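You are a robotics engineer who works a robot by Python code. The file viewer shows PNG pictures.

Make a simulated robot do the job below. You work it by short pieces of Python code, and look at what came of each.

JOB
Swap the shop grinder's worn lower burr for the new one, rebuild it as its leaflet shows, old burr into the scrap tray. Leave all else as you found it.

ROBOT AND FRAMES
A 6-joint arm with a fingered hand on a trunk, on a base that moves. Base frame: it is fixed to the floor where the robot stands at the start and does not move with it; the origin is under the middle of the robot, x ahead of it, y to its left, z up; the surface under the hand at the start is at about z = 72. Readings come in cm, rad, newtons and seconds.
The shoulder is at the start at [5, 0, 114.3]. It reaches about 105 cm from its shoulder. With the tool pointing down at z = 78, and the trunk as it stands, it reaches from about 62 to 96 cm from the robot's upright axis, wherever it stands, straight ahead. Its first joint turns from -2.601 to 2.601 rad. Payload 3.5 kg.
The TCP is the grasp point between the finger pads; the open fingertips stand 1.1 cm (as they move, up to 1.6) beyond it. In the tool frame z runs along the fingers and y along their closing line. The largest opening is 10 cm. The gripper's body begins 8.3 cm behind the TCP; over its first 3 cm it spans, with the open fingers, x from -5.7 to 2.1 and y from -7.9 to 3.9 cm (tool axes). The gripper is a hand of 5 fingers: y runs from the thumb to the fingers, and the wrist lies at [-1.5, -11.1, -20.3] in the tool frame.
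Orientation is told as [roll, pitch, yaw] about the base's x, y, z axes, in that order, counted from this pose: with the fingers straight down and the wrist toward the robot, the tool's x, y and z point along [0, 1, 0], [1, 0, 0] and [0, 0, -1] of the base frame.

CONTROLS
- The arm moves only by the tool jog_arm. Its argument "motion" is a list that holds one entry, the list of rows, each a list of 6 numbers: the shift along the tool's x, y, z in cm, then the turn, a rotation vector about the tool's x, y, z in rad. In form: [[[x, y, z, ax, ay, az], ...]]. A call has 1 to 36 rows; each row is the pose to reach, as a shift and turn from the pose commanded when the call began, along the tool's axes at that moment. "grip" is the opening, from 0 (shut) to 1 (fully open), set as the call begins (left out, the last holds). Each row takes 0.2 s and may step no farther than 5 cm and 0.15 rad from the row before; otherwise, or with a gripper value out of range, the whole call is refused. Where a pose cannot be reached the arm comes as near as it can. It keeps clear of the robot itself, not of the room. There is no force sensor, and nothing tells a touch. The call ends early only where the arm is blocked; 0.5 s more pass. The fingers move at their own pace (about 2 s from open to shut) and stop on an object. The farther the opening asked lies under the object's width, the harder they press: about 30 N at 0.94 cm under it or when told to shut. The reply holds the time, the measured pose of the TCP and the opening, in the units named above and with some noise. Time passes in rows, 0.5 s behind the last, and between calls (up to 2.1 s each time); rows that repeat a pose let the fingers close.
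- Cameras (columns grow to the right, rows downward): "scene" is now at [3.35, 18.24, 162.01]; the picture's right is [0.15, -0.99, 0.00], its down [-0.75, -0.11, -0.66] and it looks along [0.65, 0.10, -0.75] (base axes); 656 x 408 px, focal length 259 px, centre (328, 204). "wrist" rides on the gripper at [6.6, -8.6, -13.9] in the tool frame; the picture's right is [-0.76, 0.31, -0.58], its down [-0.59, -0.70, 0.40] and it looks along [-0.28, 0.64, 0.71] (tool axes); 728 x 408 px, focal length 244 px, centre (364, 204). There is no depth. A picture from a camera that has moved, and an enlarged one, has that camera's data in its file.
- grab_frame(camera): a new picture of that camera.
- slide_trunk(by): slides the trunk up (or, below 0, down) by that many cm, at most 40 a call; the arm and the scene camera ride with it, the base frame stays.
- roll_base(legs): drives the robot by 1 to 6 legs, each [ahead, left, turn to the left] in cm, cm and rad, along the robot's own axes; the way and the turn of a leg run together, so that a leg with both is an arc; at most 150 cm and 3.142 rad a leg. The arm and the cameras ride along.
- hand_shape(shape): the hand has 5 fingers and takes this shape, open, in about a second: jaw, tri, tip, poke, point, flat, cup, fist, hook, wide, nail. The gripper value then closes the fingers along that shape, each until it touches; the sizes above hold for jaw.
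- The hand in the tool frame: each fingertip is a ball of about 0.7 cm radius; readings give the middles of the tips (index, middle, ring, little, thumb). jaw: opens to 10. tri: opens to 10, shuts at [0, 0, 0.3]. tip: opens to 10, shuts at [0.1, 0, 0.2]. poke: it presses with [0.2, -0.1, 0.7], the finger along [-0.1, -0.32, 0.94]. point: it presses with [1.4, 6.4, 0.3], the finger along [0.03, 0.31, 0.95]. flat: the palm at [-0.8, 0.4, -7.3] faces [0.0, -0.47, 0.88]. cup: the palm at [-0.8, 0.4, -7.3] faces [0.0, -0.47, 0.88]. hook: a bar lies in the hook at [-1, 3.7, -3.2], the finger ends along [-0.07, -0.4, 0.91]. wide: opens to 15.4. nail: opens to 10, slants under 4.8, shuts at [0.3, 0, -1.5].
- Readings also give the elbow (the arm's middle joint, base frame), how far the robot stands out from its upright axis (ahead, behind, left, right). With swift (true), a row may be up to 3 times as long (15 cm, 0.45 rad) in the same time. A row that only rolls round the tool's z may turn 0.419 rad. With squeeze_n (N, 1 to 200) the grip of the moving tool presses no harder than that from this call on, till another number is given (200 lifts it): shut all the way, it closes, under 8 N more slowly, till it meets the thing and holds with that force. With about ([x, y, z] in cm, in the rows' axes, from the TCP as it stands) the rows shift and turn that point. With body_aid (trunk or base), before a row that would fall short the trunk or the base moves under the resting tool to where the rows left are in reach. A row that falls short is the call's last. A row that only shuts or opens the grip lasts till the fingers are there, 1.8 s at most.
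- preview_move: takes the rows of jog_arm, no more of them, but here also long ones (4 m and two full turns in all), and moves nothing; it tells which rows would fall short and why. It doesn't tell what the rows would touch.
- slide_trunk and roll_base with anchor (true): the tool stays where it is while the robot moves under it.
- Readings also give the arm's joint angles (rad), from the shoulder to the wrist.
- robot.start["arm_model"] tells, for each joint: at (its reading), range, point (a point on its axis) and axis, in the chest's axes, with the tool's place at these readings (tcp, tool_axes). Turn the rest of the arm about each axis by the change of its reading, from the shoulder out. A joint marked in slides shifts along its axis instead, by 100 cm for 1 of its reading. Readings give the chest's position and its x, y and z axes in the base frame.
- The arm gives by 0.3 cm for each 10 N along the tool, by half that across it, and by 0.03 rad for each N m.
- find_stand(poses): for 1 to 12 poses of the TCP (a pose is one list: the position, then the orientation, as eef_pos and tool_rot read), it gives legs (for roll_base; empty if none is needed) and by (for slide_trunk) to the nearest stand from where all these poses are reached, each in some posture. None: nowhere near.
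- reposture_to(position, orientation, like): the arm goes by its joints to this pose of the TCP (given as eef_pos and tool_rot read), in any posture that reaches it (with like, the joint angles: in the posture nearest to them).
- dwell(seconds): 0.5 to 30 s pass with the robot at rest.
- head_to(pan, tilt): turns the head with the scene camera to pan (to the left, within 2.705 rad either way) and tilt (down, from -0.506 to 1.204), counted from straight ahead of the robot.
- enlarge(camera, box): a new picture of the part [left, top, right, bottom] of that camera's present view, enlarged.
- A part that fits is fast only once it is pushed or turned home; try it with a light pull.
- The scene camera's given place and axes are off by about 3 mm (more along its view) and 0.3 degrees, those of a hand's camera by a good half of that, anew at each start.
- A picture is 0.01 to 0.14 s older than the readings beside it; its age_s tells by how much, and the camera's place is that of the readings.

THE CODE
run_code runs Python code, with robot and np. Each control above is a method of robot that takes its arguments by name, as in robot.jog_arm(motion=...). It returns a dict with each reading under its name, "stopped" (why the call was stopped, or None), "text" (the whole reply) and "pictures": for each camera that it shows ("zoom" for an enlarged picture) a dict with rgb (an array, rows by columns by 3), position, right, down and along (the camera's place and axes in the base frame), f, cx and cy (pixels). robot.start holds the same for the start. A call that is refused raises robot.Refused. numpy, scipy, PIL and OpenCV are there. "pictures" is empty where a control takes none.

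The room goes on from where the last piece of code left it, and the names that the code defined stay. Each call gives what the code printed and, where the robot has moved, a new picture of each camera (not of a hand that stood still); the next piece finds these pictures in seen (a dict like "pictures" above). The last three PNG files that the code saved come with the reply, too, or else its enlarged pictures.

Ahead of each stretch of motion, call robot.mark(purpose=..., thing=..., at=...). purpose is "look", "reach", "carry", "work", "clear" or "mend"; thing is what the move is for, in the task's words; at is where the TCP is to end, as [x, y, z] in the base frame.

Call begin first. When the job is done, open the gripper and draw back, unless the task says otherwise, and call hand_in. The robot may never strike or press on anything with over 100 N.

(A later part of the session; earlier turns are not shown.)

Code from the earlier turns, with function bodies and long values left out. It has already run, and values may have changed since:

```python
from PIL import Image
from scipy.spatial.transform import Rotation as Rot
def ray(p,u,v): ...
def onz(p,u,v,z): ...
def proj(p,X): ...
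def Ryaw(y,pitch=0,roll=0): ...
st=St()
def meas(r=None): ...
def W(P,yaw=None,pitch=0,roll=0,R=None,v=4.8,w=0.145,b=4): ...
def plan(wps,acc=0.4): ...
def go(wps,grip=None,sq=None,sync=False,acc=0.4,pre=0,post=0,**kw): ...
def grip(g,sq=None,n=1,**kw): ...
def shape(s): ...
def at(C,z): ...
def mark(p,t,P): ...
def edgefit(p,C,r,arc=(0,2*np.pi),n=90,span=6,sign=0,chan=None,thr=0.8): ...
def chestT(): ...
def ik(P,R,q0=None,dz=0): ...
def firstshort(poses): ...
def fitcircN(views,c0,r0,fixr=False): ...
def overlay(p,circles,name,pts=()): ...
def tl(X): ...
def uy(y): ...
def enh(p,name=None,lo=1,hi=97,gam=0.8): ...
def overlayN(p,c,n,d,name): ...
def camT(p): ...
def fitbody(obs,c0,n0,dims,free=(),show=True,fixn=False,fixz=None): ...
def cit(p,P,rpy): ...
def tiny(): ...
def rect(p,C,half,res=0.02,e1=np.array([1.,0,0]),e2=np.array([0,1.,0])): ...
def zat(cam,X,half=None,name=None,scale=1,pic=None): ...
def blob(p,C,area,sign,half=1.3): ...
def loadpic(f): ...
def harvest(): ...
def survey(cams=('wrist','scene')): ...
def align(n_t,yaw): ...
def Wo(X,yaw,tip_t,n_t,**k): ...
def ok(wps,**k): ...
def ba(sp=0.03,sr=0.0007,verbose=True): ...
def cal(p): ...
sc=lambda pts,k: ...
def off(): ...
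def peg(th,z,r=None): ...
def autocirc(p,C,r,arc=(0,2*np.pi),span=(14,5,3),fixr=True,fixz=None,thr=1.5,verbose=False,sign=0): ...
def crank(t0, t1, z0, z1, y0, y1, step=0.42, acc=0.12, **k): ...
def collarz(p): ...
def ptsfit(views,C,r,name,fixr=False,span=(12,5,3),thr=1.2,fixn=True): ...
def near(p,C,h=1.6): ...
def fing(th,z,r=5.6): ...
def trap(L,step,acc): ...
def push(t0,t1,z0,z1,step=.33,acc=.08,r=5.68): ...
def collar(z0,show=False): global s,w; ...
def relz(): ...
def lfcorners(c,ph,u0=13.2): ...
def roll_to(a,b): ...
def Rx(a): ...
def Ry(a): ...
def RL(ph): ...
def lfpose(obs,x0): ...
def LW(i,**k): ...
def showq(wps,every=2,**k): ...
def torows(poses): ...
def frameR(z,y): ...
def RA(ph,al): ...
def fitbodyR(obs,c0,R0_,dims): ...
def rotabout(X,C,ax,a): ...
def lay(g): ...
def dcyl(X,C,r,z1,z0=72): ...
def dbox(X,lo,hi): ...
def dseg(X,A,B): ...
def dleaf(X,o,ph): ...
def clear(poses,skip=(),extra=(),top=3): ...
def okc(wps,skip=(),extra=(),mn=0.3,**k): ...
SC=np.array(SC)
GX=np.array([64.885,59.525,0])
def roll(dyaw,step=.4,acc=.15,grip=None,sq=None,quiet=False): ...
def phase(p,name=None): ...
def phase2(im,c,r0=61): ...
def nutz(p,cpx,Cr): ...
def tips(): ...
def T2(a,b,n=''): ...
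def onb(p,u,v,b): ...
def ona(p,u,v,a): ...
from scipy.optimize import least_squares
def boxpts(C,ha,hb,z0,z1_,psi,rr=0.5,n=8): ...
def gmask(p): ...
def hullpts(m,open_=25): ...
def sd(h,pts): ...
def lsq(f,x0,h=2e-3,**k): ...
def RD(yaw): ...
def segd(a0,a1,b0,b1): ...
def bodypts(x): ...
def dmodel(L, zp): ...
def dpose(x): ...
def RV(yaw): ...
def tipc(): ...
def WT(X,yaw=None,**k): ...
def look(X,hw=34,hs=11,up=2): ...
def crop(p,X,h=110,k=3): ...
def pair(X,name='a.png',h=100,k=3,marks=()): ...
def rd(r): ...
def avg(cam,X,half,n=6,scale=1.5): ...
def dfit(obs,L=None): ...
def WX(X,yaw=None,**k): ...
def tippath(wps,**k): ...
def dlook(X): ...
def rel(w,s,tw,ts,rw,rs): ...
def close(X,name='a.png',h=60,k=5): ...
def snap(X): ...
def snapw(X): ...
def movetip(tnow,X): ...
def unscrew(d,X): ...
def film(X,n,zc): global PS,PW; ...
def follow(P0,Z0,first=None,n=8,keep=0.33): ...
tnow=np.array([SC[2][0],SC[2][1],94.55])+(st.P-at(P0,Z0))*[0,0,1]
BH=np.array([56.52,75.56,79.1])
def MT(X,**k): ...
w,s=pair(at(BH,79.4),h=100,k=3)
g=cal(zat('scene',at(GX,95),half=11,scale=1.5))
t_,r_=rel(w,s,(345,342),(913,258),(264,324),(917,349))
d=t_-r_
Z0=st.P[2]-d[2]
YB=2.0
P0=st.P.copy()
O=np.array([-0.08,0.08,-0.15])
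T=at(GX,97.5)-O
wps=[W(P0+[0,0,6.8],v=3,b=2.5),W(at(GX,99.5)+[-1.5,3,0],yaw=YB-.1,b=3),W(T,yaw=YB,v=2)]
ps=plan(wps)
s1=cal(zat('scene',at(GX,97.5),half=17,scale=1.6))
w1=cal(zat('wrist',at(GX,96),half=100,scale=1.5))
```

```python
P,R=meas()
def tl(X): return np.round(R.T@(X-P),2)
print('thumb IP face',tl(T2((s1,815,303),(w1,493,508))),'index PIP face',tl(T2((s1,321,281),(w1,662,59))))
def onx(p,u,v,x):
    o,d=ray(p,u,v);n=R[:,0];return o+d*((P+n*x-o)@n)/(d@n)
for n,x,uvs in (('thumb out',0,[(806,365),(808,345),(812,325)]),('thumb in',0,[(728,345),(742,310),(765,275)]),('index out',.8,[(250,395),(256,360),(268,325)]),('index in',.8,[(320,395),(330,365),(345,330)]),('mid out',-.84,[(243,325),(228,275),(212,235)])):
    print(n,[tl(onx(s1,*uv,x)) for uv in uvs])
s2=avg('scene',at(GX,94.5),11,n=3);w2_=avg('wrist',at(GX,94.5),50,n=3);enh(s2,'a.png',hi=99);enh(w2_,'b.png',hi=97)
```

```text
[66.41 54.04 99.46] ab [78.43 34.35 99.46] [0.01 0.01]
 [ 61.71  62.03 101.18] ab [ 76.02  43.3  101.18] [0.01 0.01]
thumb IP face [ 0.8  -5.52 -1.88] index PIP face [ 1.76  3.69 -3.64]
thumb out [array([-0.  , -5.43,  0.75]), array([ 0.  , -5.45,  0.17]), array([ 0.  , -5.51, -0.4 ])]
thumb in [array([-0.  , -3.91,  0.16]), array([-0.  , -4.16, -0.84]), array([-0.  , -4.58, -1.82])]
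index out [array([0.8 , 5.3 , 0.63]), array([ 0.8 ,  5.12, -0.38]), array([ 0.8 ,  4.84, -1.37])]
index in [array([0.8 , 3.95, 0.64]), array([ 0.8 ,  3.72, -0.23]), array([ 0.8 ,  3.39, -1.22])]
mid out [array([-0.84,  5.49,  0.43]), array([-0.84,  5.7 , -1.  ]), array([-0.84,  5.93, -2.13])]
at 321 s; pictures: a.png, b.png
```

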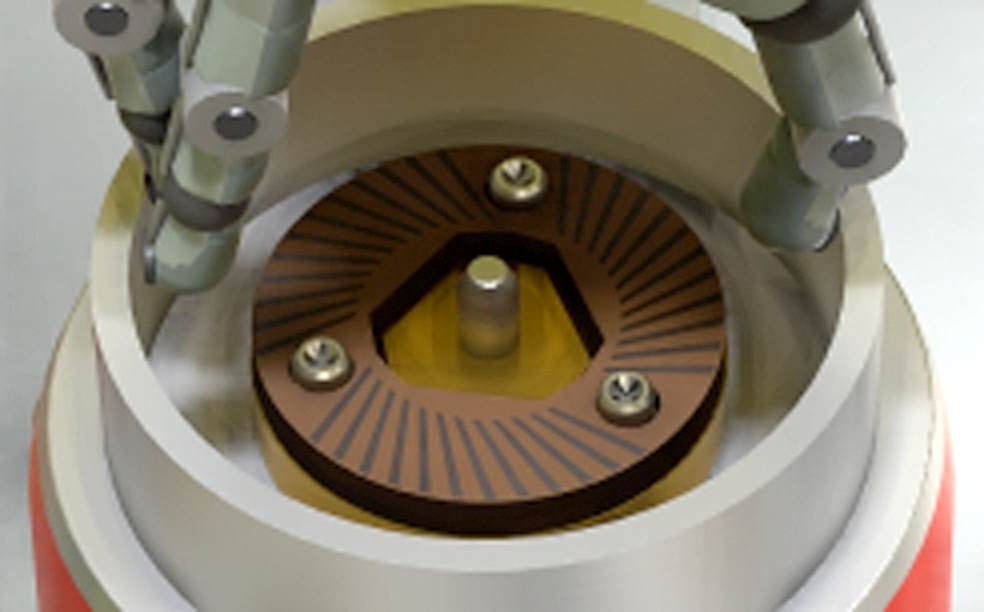

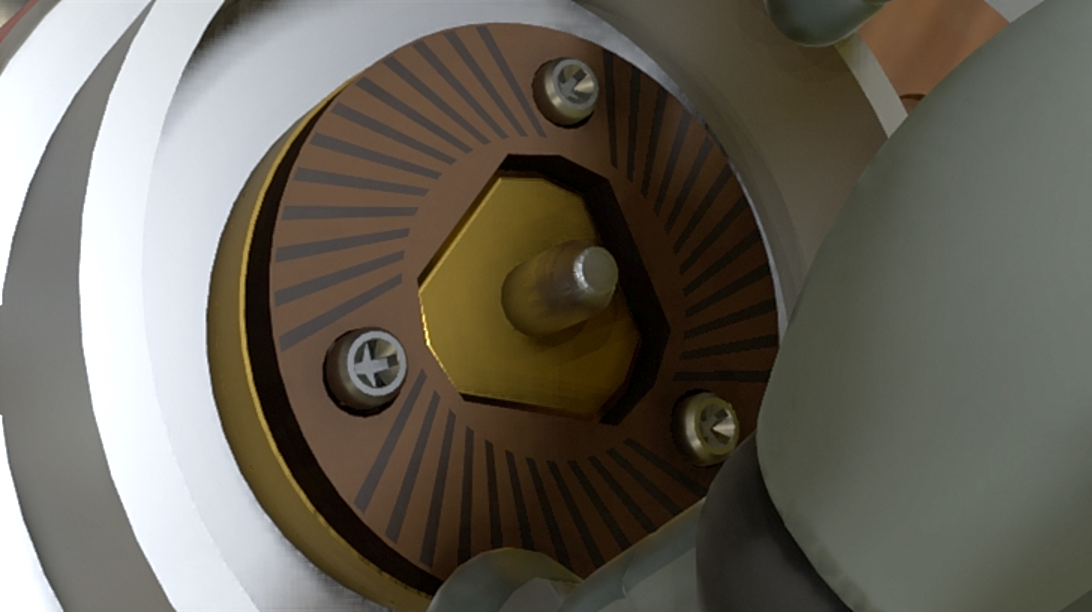

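```python
top=T2((w2_,597,269),(s2,488,271),'shaft top')
hs=[T2((w2_,718,428),(s2,519,173),'h0'),T2((w2_,377,363),(s2,626,388),'h1'),T2((w2_,574,84),(s2,319,353),'h2')]
vI=T2((w2_,417,281),(s2,412,393),'I');vA=T2((w2_,505,152),(s2,370,322),'A?');vC=T2((w2_,610,177),(s2,370,322),'C?');vD=T2((w2_,671,327),(s2,460,232),'D')
ZB=94.56
edge=[(497,22),(400,50),(330,108),(285,200),(272,290),(290,400),(340,490),(400,552),(620,58),(700,125),(755,215),(777,310)]
def cfit(p,uvs,z):
    X=np.array([onz(p,*uv,z)[:2] for uv in uvs]);s=least_squares(lambda x:np.linalg.norm(X-x[:2],axis=1)-x[2],[*X.mean(0),3]);return s.x,np.round(abs(s.fun).max(),2)
c,e=cfit(w2_,edge,ZB);print('burr',c,e)
POLY=[(505,152),(560,153),(610,177),(671,327),(655,388),(615,424),(463,399),(428,345),(417,281)]
PO=np.array([onz(w2_,*uv,ZB)[:2]-c[:2] for uv in POLY]);print(np.round(np.c_[PO,np.linalg.norm(PO,axis=1),np.arctan2(PO[:,1],PO[:,0])],2))
# depth of hub: corner C at hub level; burr thickness from the dark band
for z in (93.8,93.9,94.0,94.1): print(z,np.round(onz(w2_,583,198,z)[:2]-c[:2],2),np.round(onz(w2_,640,340,z)[:2]-c[:2],2),'band',np.round(np.linalg.norm(onz(w2_,246,300,z)[:2]-c[:2]),2),np.round(np.linalg.norm(onz(s2,490,535,z)[:2]-onz(s2,490,501,ZB)[:2]),2))
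print('shaft r',np.linalg.norm(onz(s2,458,325,94.7)-onz(s2,521,325,94.7))/2)
def ipy(u,v):
    p=dict(w1,f=244,cx=364,cy=204);return tl(onx(p,u,v,0.8))
print([ipy(*uv) for uv in [(329,323),(333,305),(343,291),(350,272),(348,276)]]);tiny()
```

```text
shaft top [64.91 59.49 95.78] ab [78.43 40.01 95.78] [0.03 0.03]
h0 [67.68 60.24 94.95] ab [81.3  39.99 94.95] [0.02 0.02]
h1 [64.22 56.82 94.96] ab [77.06 37.62 94.96] [0.02 0.02]
h2 [62.89 61.46 94.97] ab [77.01 42.44 94.97] [0.01 0.01]
I [64.09 59.91 92.66] ab [77.76 40.63 92.66] [0.74 0.74]
A? [63.26 60.38 95.19] ab [77.08 41.31 95.19] [0.54 0.54]
C? [64.21 61.27 94.55] ab [78.23 41.91 94.55] [0.1 0.1]
D [66.31 60.65 94.74] ab [80.09 40.75 94.74] [0.03 0.03]
burr [64.957 59.561  3.746] 0.03
[[-1.84  0.62  1.94  2.82]
 [-1.39  1.34  1.94  2.37]
 [-0.71  1.82  1.95  1.94]
 [ 1.41  1.26  1.89  0.73]
 [ 1.86  0.5   1.93  0.26]
 [ 1.83 -0.31  1.86 -0.17]
 [ 0.3  -1.87  1.9  -1.41]
 [-0.48 -1.86  1.92 -1.82]
 [-1.18 -1.5   1.91 -2.24]]
93.8 [-0.64  1.78] [1.42 1.24] band 3.77 0.06
93.9 [-0.65  1.71] [1.4  1.17] band 3.81 0.14
94.0 [-0.66  1.64] [1.38 1.1 ] band 3.85 0.22
94.1 [-0.67  1.57] [1.35 1.03] band 3.88 0.3
shaft r 0.495405857276691
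[array([ 0.8 , -5.5 , -1.67]), array([ 0.8 , -4.52, -1.31]), array([ 0.8 , -3.8 , -1.84]), array([ 0.8 , -2.62, -1.8 ]), array([ 0.8 , -2.86, -1.74])]
at 321 s; pictures: t.png
```

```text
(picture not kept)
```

```python
PB=0.07
def RB(yaw,p=PB): return Ryaw(yaw)@Rot.from_rotvec([p,0,0]).as_matrix()
O=off();print(O)
GC=np.array([64.93,59.54,0])
mark('reach','old burr',at(GC,94.75))
go([W(at(GC,96.2)-O,R=RB(YB),v=1,b=0.3),W(at(GC,95.0)-O,R=RB(YB),v=0.5)],grip=0.735,post=1);tips()
s1=cal(zat('scene',at(GX,95.5),half=13,scale=1.6));enh(s1,'a.png',hi=99)
w1=cal(zat('wrist',at(GX,95),half=100,scale=1.5));enh(w1,'b.png',hi=99)
```

```text
[-0.105 -0.055 -0.09 ]
t 321.9 n 6 stop None pos [64.89 59.62 95.21] rpy [-0.002, 0.064, 1.999] gap 6.93 err [-0.145  0.025  0.12 ] [ 0.006  0.001 -0.001]
   tips [0.92, 4.29, 0.33] [-0.75, 4.16, 0.39] [0.02, -4.43, 0.3] gap 6.93
at 322 s; pictures: scene, wrist, a.png, b.png
```

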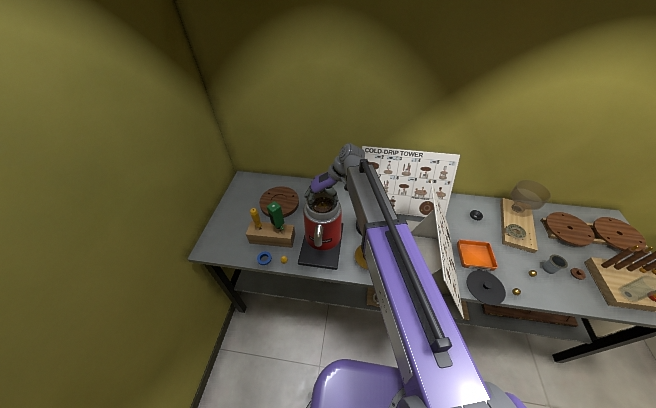

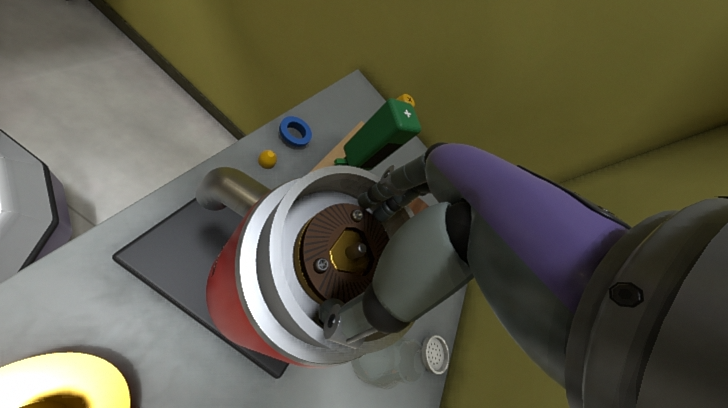

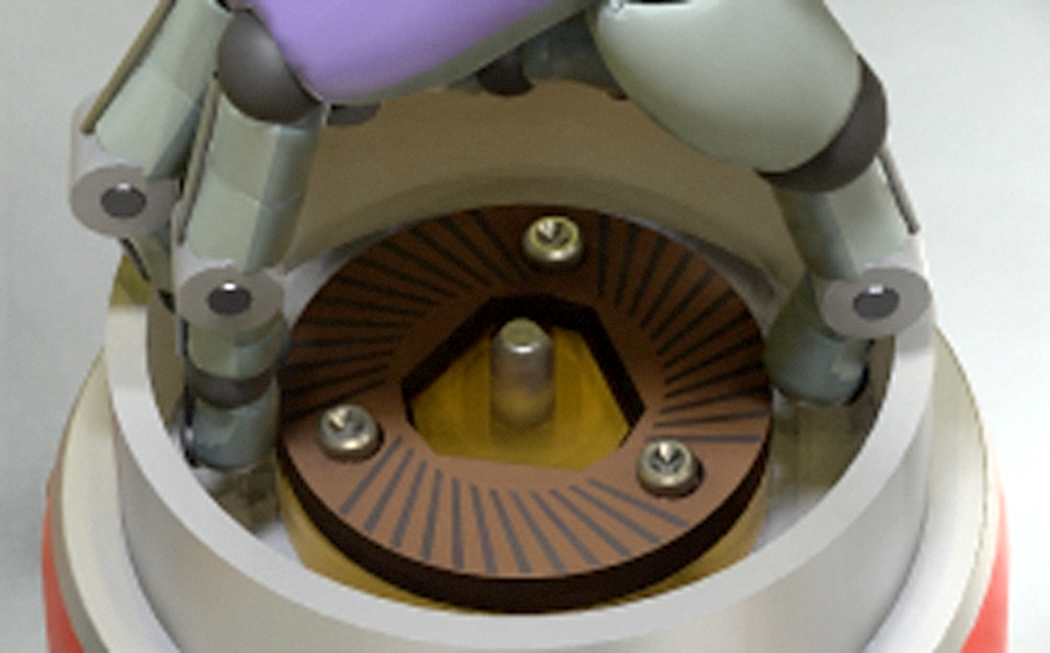

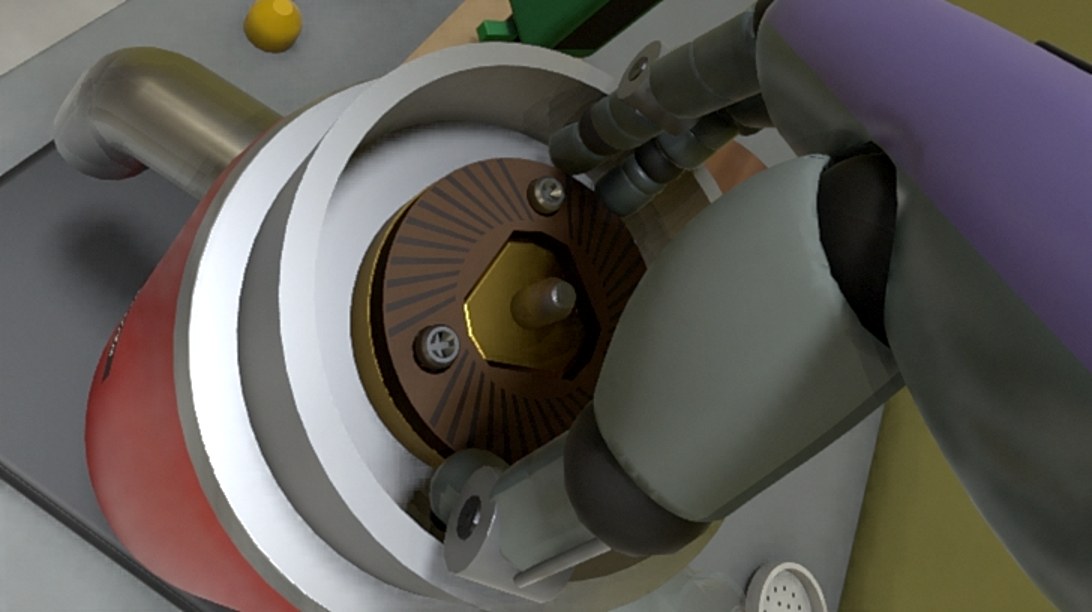

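```python
go(W(st.P+[0,0,-0.65],v=0.25),post=1);tips()
s1=cal(zat('scene',at(GX,95.5),half=13,scale=1.6));enh(s1,'a.png',hi=99)
w1=cal(zat('wrist',at(GX,95),half=100,scale=1.5));enh(w1,'b.png',hi=99)
```

```text
t 323.4 n 5 stop None pos [65.07 59.43 94.77] rpy [-0.006, 0.056, 1.999] gap 6.96 err [ 0.035 -0.165  0.33 ] [ 0.015  0.    -0.001]
   tips [0.9, 4.45, 0.36] [-0.88, 4.28, 0.44] [-0.01, -4.26, 0.29] gap 6.96
at 323 s; pictures: scene, wrist, a.png, b.png
```

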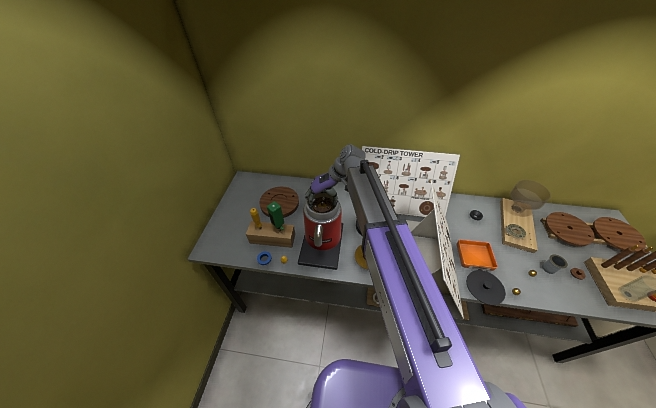

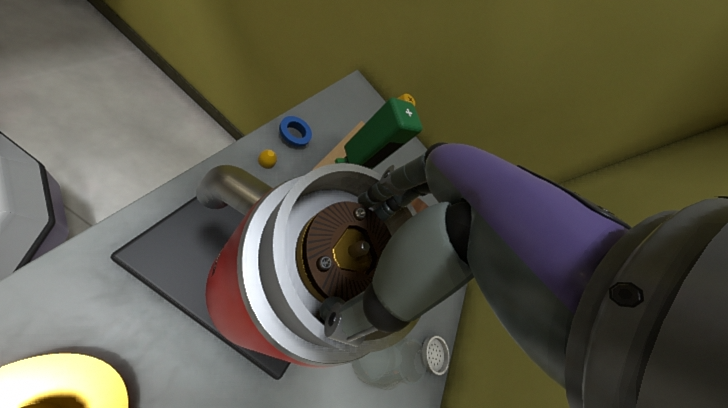

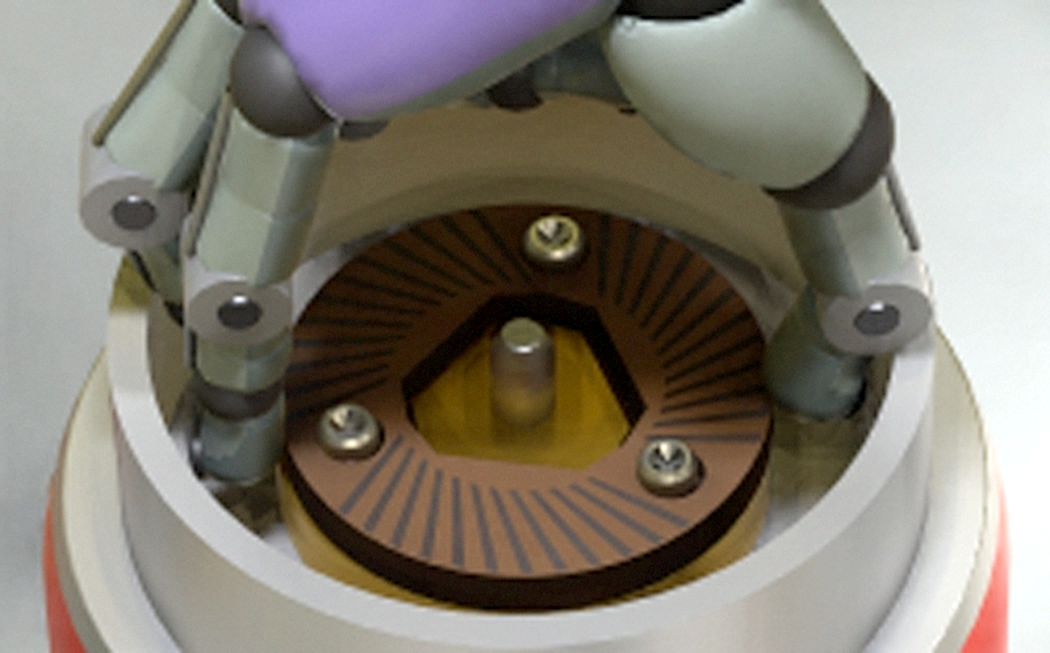

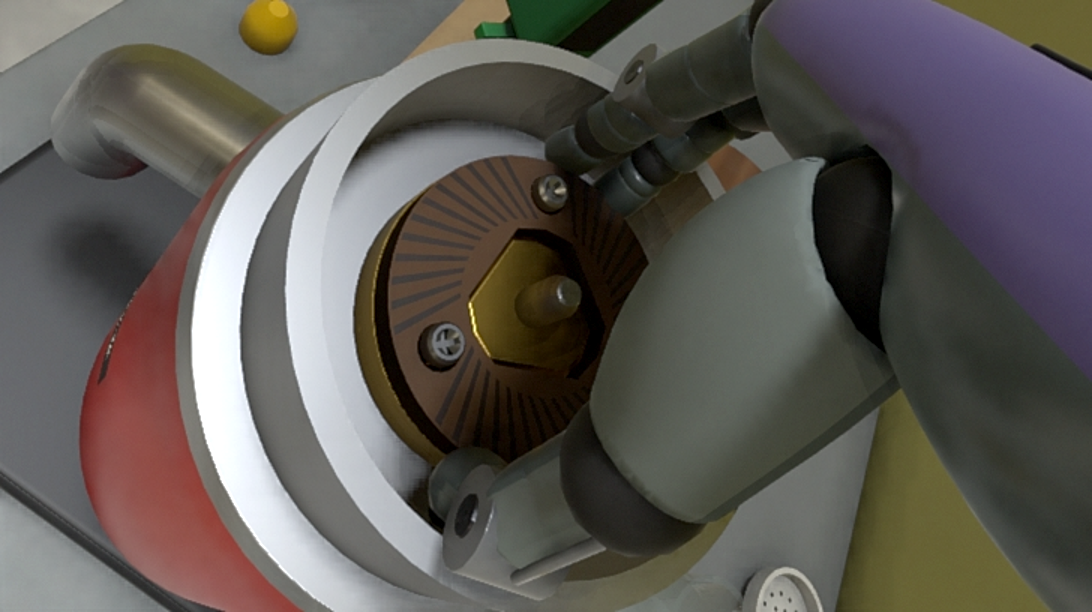

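```python
mark('carry','old burr',st.P+[0,0,2.5])
grip(0,16,n=2);tips()
go(W(st.P+[0,0,2.3],v=0.45),post=1);tips()
s1=cal(zat('scene',at(GX,96),half=13,scale=1.6));enh(s1,'a.png',hi=99)
w1=cal(zat('wrist',at(GX,96),half=100,scale=1.5));enh(w1,'b.png',hi=99)
```

```text
t 324.4 n 2 stop None pos [64.86 59.57 94.88] rpy [-0.003, 0.06, 1.999] gap 6.61 err [-0.175 -0.025  0.44 ] [ 0.01   0.001 -0.001]
   tips [0.89, 4.04, 0.37] [-0.91, 4.04, 0.34] [-0.07, -4.25, 0.35] gap 6.61
t 326.3 n 8 stop None pos [64.89 59.99 96.69] rpy [-0.002, 0.068, 1.996] gap 4.18 err [-0.145  0.395 -0.05 ] [ 0.003 -0.001 -0.004]
   tips [0.84, 3.19, 0.38] [-1.04, 3.33, 0.41] [0.23, -1.3, -0.08] gap 4.18
at 327 s; pictures: scene, wrist, a.png, b.png
```

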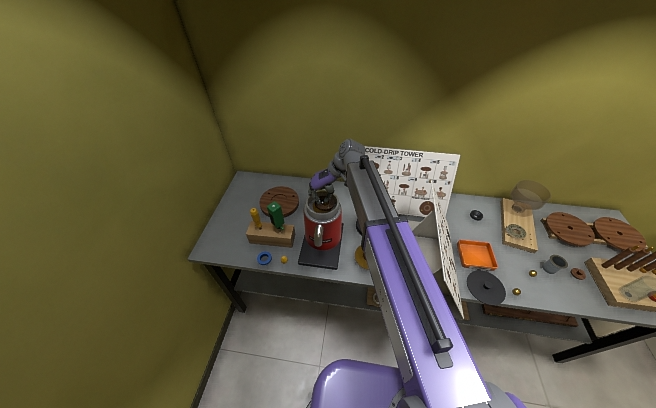

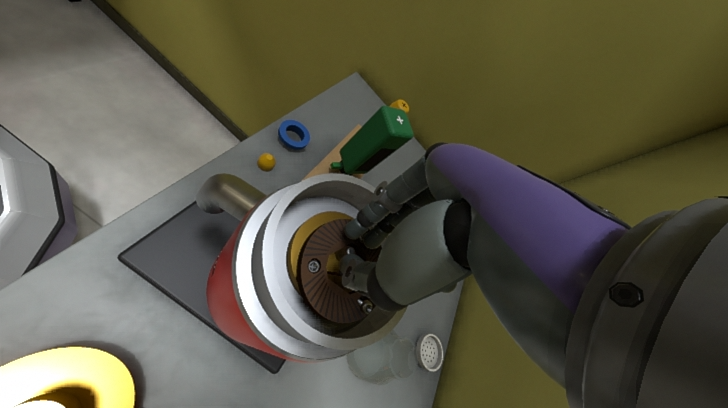

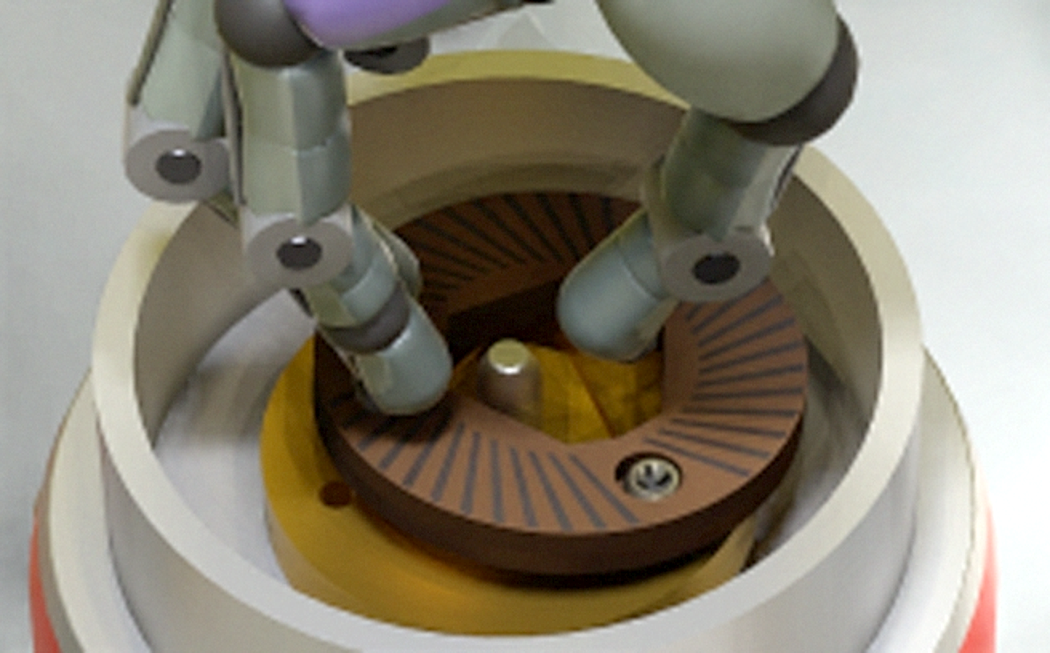

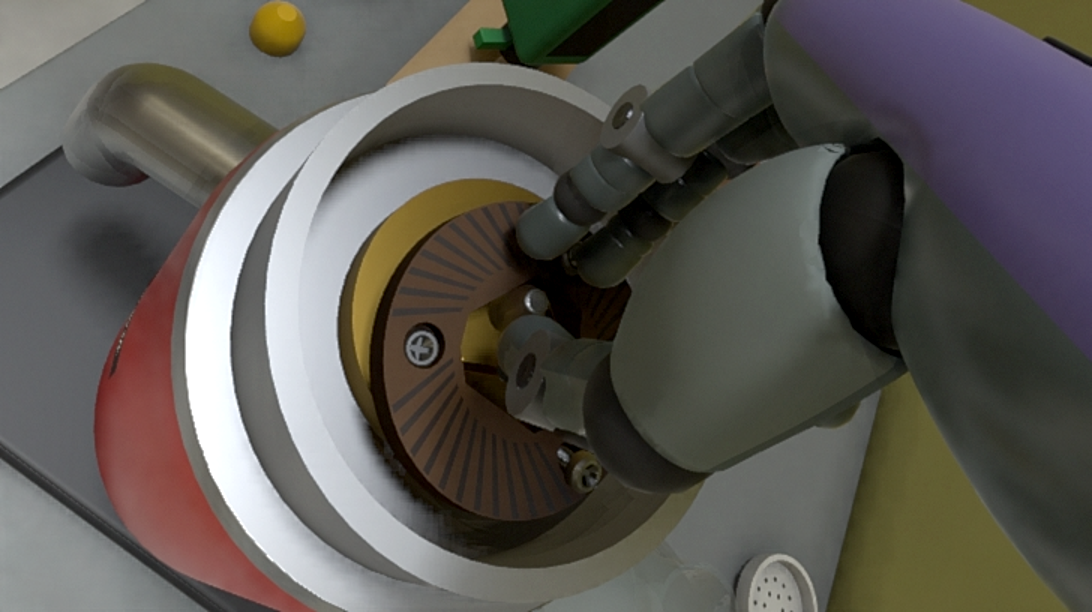

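```python
s1=cal(zat('scene',at(GX,96),half=13,scale=1.6));enh(s1,'a.png',hi=99)
w1=cal(zat('wrist',at(GX,95),half=65,scale=1.5));enh(w1,'b.png',hi=99)
```

```text
at 328 s; pictures: a.png, b.png
```

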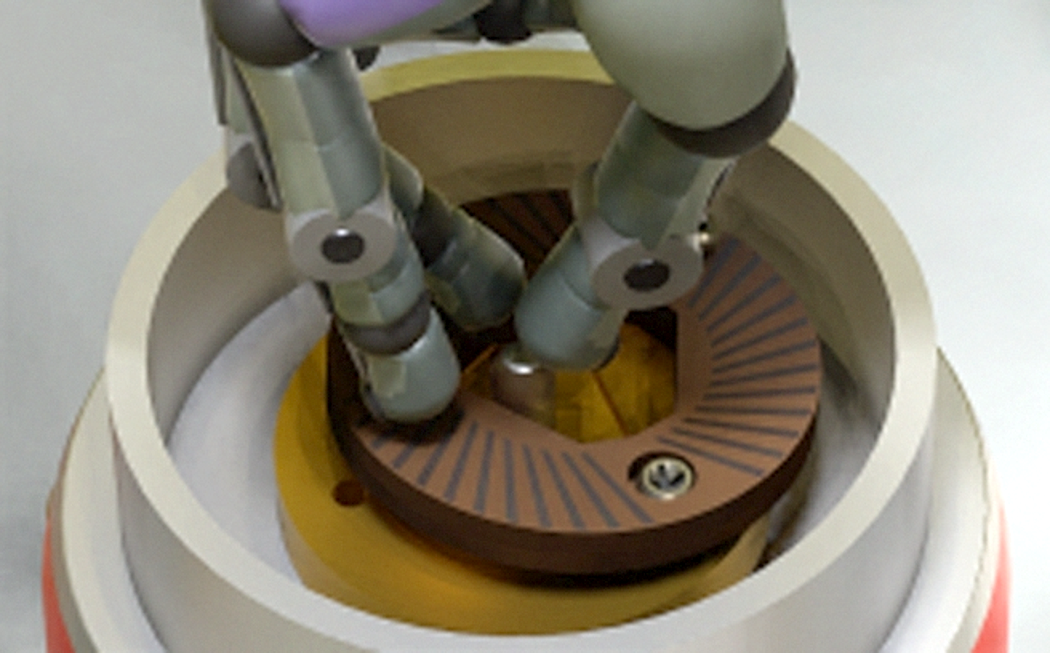

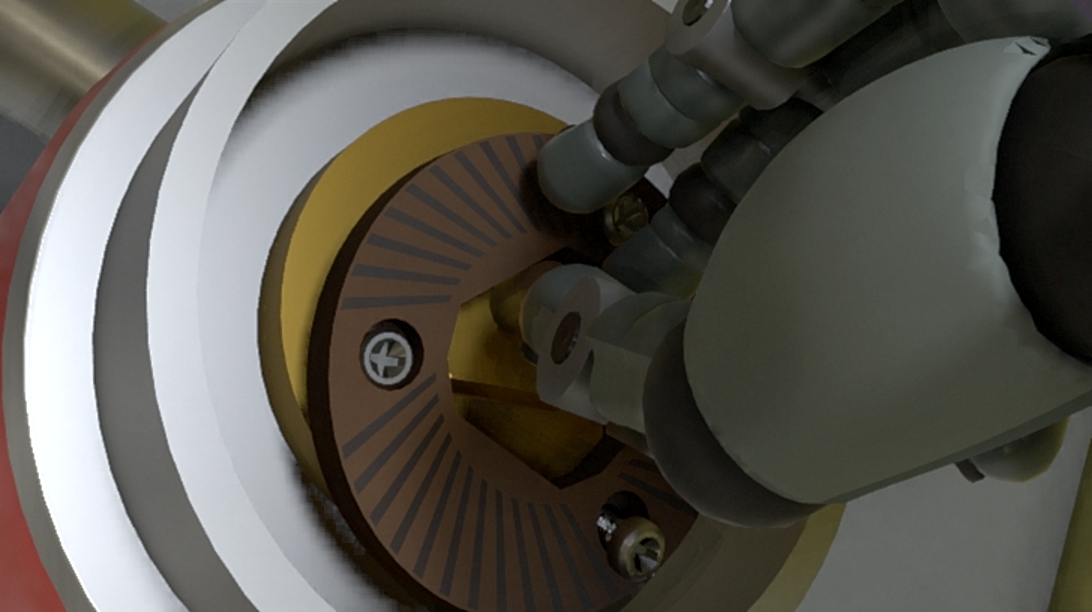

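```python
T=st.P+[0,0,3.2];mark('mend','old burr',T)
go([W(st.P+[0,0,1.2],v=0.4,b=0.3),W(T,v=1.2)],sq=2,pre=1,post=1);tips()
s1=avg('scene',at(GX,95),11,n=3);enh(s1,'a.png',hi=99)
w1=avg('wrist',at(GX,95),45,n=3);enh(w1,'b.png',hi=99)
```

```text
t 330.2 n 8 stop None pos [64.97 59.67 99.98] rpy [0.001, 0.074, 1.999] gap 0.01 err [-0.065  0.075  0.04 ] [-0.004 -0.001 -0.001]
   tips [0.88, 0.59, 0.25] [-0.91, 0.24, 0.38] [0.08, -0.43, 0.31] gap 0.01
at 330 s; pictures: scene, wrist, a.png, b.png
```

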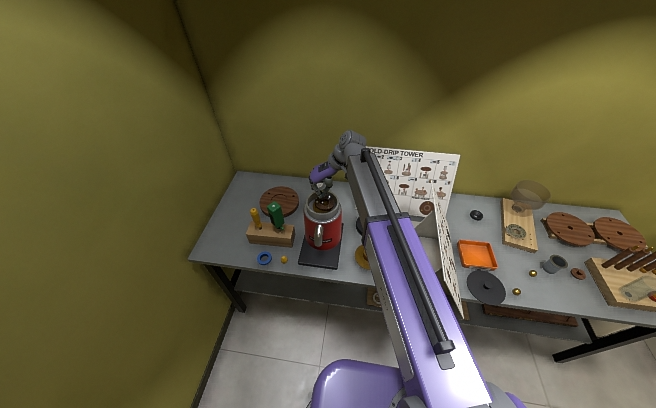

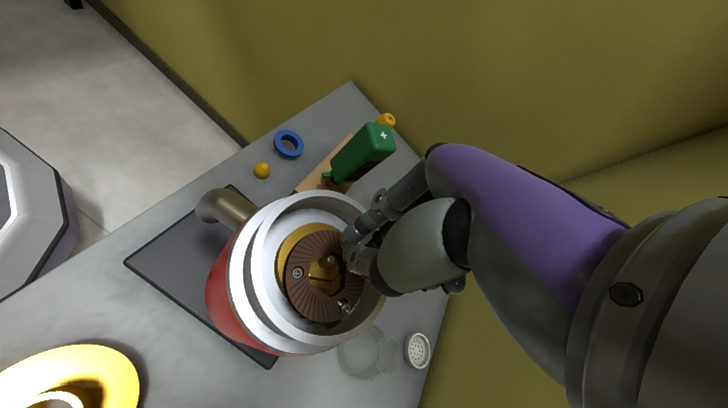

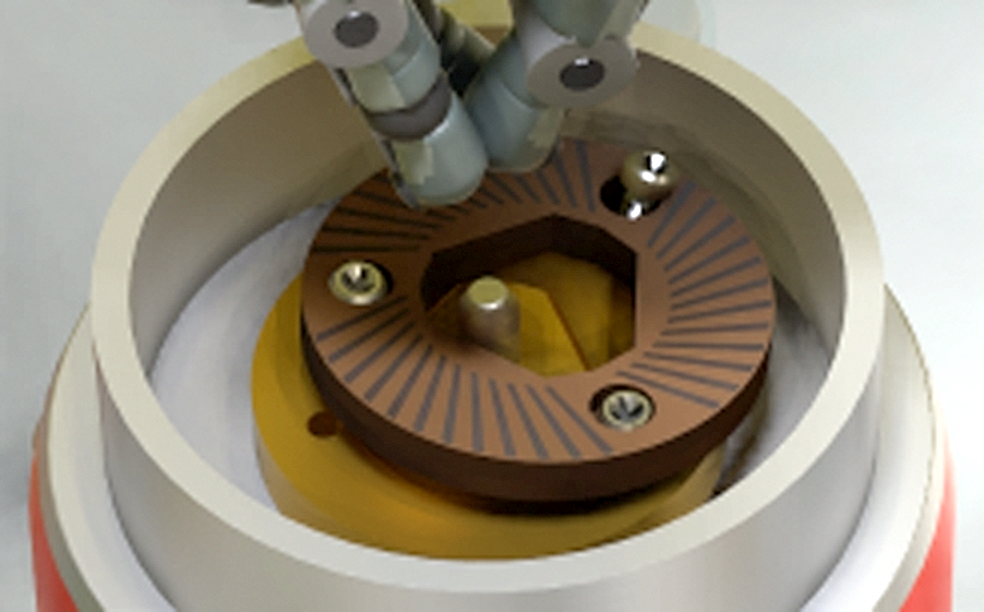

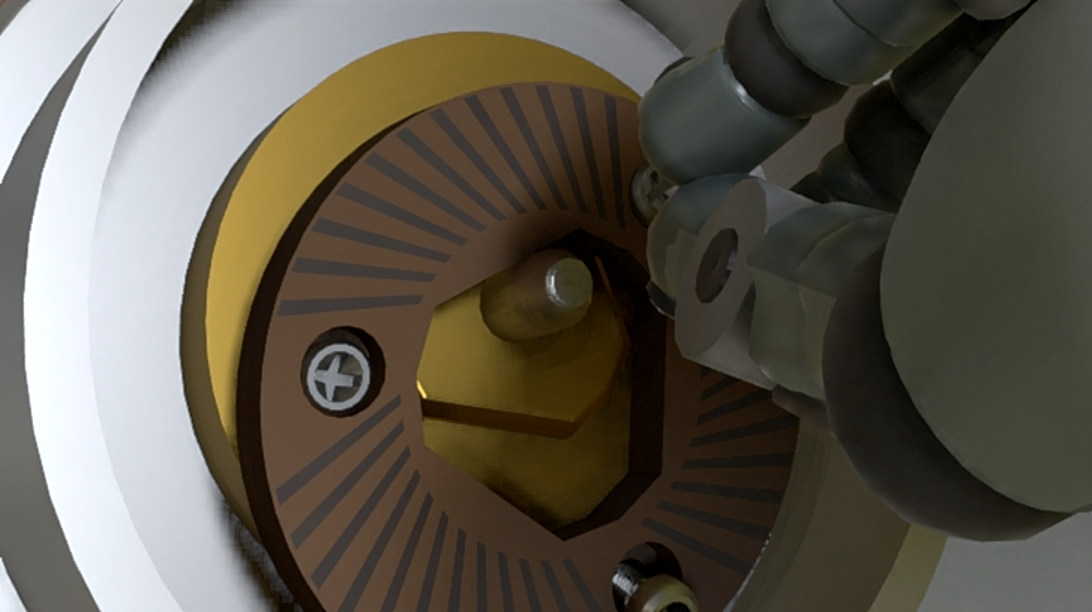

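```python
def bpt(k,j):
    a=k*2*np.pi/3*np.array([1,1,1])[k]*0+[0,-2*np.pi/3,2*np.pi/3][k]
    if j=='h': return np.array([2.8*np.cos(a),2.8*np.sin(a),0])
    return np.array([1.92*np.cos(a+.43*j),1.92*np.sin(a+.43*j),0])
def bfit(obs,edges=(),x0=None):
    def res(x):
        Rm=dpose(x);o=[]
        for p,k,j,uv in obs:
            X=x[:3]+Rm@bpt(k,j);o+=list((proj(p,X)-uv)*np.linalg.norm(X-p['position'])/p['f'])
        for p,uv in edges:
            oo,d=ray(p,*uv);n=Rm[:,2];X=oo+d*((x[:3]-oo)@n)/(d@n);o.append(np.linalg.norm(X-x[:3])-3.75)
        return o
    s=least_squares(res,x0);print(np.round(s.x,3),'res',np.round(abs(s.fun).max(),2),np.round(np.sqrt(np.mean(s.fun**2)),3),'normal',dpose(s.x)[:,2]);return s.x
obs=[(s1,0,'h',(628,190)),(s1,1,'h',(623,411)),(s1,2,'h',(359,282)),(s1,0,1,(555,213)),(s1,0,-1,(636,250)),(s1,1,1,(635,345)),(s1,1,0,(597,372)),(s1,1,-1,(548,378)),(s1,2,1,(432,323)),(s1,2,-1,(432,257)),
(w1,1,'h',(343,371)),(w1,1,1,(423,445)),(w1,1,-1,(438,305)),(w1,0,1,(662,470)),(w1,0,0,(620,520)),(w1,0,-1,(565,540)),(w1,2,1,(580,228))]
xb=bfit(obs,[(w1,(530,82)),(w1,(400,125)),(w1,(262,400)),(w1,(798,440)),(s1,(540,463)),(s1,(775,310)),(s1,(301,300))],[65.3,58.5,95.1,0,0,-.08])
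print('shaft',T2((w1,570,282),(s1,489,292)))
w1b=avg('wrist',xb[:3]+dpose(xb)@bpt(0,'h'),34,n=3);s1b=avg('scene',xb[:3]+dpose(xb)@bpt(0,'h'),11,n=3)
X0=xb[:3]+dpose(xb)@bpt(0,'h')+[0,0,.3];a=crop(w1b,X0,100,3);b=crop(s1b,X0,100,3)
Image.fromarray(np.hstack([enh(a,hi=99.5)['rgb'],enh(b,hi=99.5)['rgb']])).save('a.png');b=dict(b);b['cx']+=600
```

```text
[65.893 59.076 94.894  0.018  0.089 -0.127] res 0.1 0.033 normal [ 0.089 -0.018  0.996]
 [64.9  59.47 95.78] ab [78.41 39.99 95.78] [0.01 0.01]
shaft [64.897 59.465 95.778]
at 330 s; pictures: a.png
```

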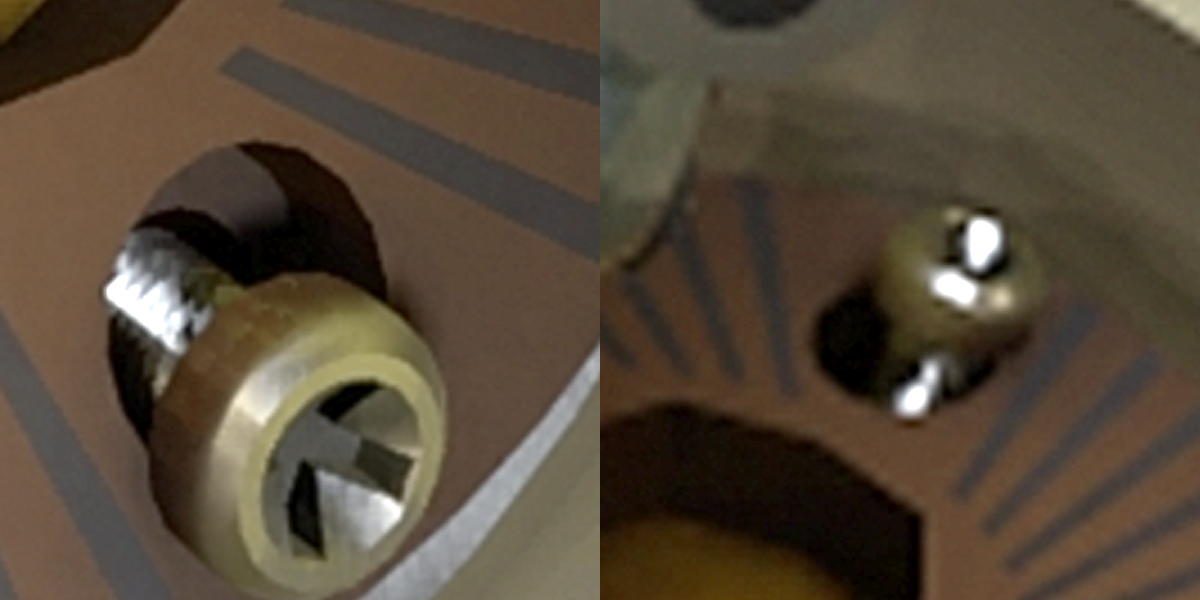

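```python
CB=xb[:3].copy();RBm=dpose(xb)
Fi=CB+1.05*uy(-2.22);Th=CB+4.62*uy(-2.34)
yv=Fi-Th;YA=float(np.arctan2(yv[1],yv[0]));gap=np.linalg.norm(yv[:2])-1.4;M=(Fi+Th)/2;print(YA,gap,M,np.linalg.norm(Th[:2]-GC[:2]))
mark('mend','old burr',at(M,95.1))
shape('tip')
O=np.array([-.08,.05,-.08]);PA=0.07
wps=[W(at(M,99)-O,R=RB(YA+.15,PA),b=2),W(at(M,96.7)-O,R=RB(YA,PA),v=1.5)]
go(wps,grip=gap/10+.01,post=2);tips();print(st.last['fingertips'])
s1=avg('scene',at(M,96),13,n=2);enh(s1,'a.png',hi=99)
w1=avg('wrist',at(M,96),60,n=2);enh(w1,'b.png',hi=99)
```

```text
0.7664719426564062 2.1797584576261255 [63.969 56.998 94.894] 4.401987506669694
t 331.1 tip 9.93 [[0.13, 5.41, -0.03], [-0.88, -1.22, -3.07], [-2.35, -1.73, -4.47], [-3.2, -1.65, -5.31], [0.05, -5.4, 0.33]] [64.96, 59.67, 99.97]
t 334.2 n 14 stop None pos [63.88 56.95 96.82] rpy [0.002, 0.072, 0.769] gap 2.19 err [-0.169  0.002  0.04 ] [0.    0.003 0.002]
   tips [0.01, 1.89, 0.42] [-0.88, -1.13, -3.2] [0.02, -2.05, 0.25] gap 2.19
[[0.01, 1.89, 0.42], [-0.88, -1.13, -3.2], [-2.34, -1.63, -4.11], [-3.26, -1.61, -4.79], [0.02, -2.05, 0.25]]
at 334 s; pictures: scene, wrist, a.png, b.png
```

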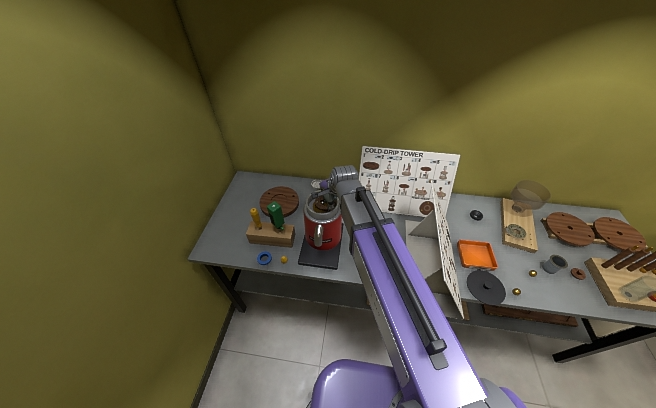

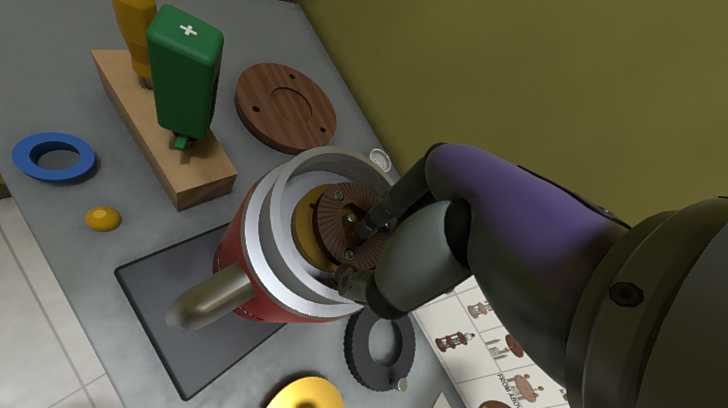

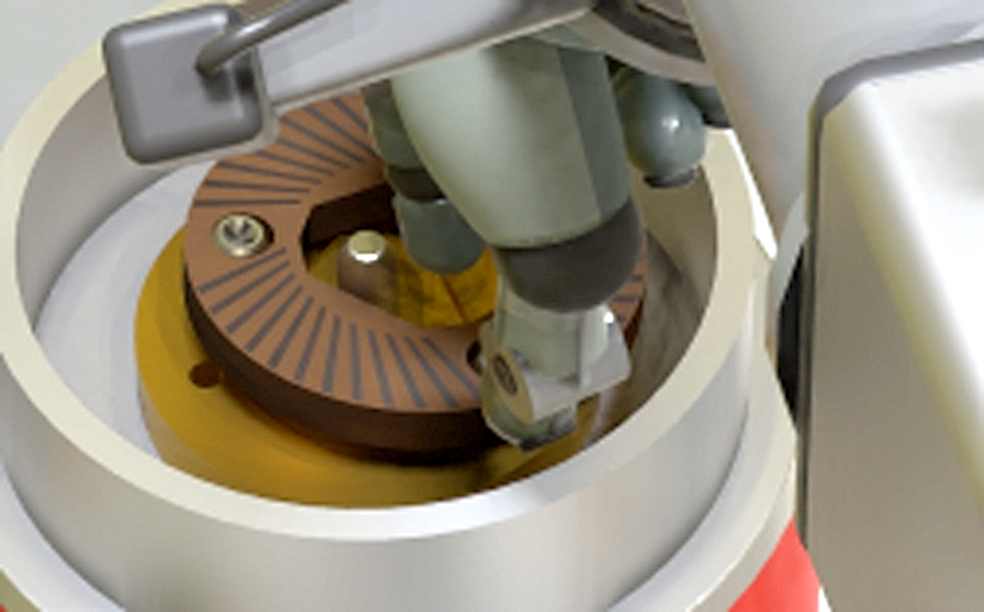

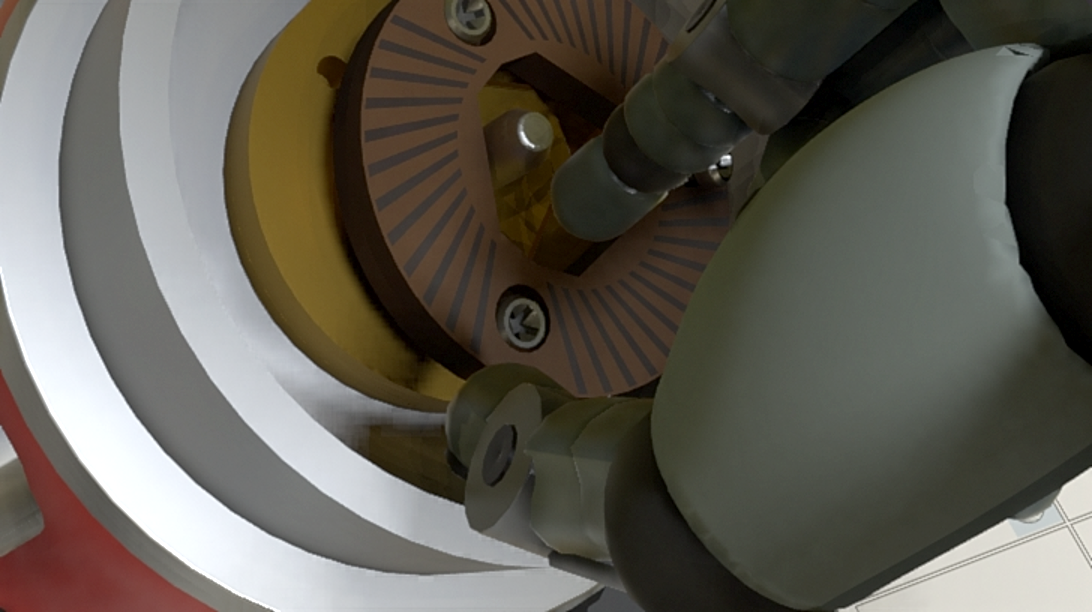

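```python
P,R=meas();ft=np.array(st.last['fingertips'])
I_=T2((w1,597,195),(s1,443,235),'index');T_=T2((w1,503,418),(s1,530,405),'thumb');sh_=T2((w1,535,131),(s1,367,245),'shaft')
print('readings',P+R@ft[0],P+R@ft[4]);print('want',Fi,Th)
print(T2((w1,522,317),(s1,492,362),'s1 hole'),CB+RBm@bpt(1,'h'),T2((w1,469,12),(s1,243,235),'s2 hole'),CB+RBm@bpt(2,'h'))
print('thumb IP face',R.T@(T2((w1,500,453),(s1,503,373))-P));tiny()
```

```text
index [64.76 58.07 96.8 ] ab [77.91 38.68 96.8 ] [0.02 0.02]
thumb [62.51 55.56 96.32] ab [75.07 36.86 96.32] [0.03 0.03]
shaft [64.43 59.26 96.32] ab [77.91 39.91 96.32] [0.01 0.01]
readings [65.205 58.248 96.265] [62.383 55.53  96.718]
want [65.258 58.24  94.894] [62.679 55.757 94.894]
s1 hole [63.83 56.78 95.37] ab [76.67 37.69 95.37] [0.05 0.05]
s2 hole [64.48 61.49 95.49] ab [78.55 42.05 95.49] [0.01 0.01]
[63.827 56.784 95.37 ] [64.203 56.847 95.005] [64.478 61.488 95.494] [64.817 61.657 95.037]
 [60.89 55.33 98.89] ab [73.45 37.07 98.89] [0. 0.]
thumb IP face [ 0.916 -3.417 -1.829]
at 334 s; pictures: t.png
```

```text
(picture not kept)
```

```python
O=off();PA=0.04;M2=np.array([64.02,57.04,0])
mark('mend','old burr',at(M2,95.1))
go([W(at(M2,96.2)-O,R=RB(YA,PA),v=.6,b=.2),W(at(M2,95.08)-O,R=RB(YA,PA),v=0.4)],grip=0.195,post=1);tips()
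P,R=meas();ft=np.array(st.last['fingertips']);print(P+R@ft[0],P+R@ft[4])
s1=avg('scene',at(M,95.5),13,n=1);enh(s1,'a.png',hi=99)
w1=avg('wrist',at(M,95.5),60,n=1);enh(w1,'b.png',hi=99)
```

```text
t 335.5 n 6 stop None pos [64.05 57.11 95.25] rpy [0.002, 0.038, 0.767] gap 2.19 err [-0.139  0.072  0.21 ] [ 0.003 -0.     0.   ]
   tips [0.03, 1.54, 0.28] [-0.97, -1.42, -3.72] [-0.01, -1.7, 0.27] gap 2.19
[65.129 58.193 94.912] [62.826 55.917 95.045]
at 336 s; pictures: scene, wrist, a.png, b.png
```

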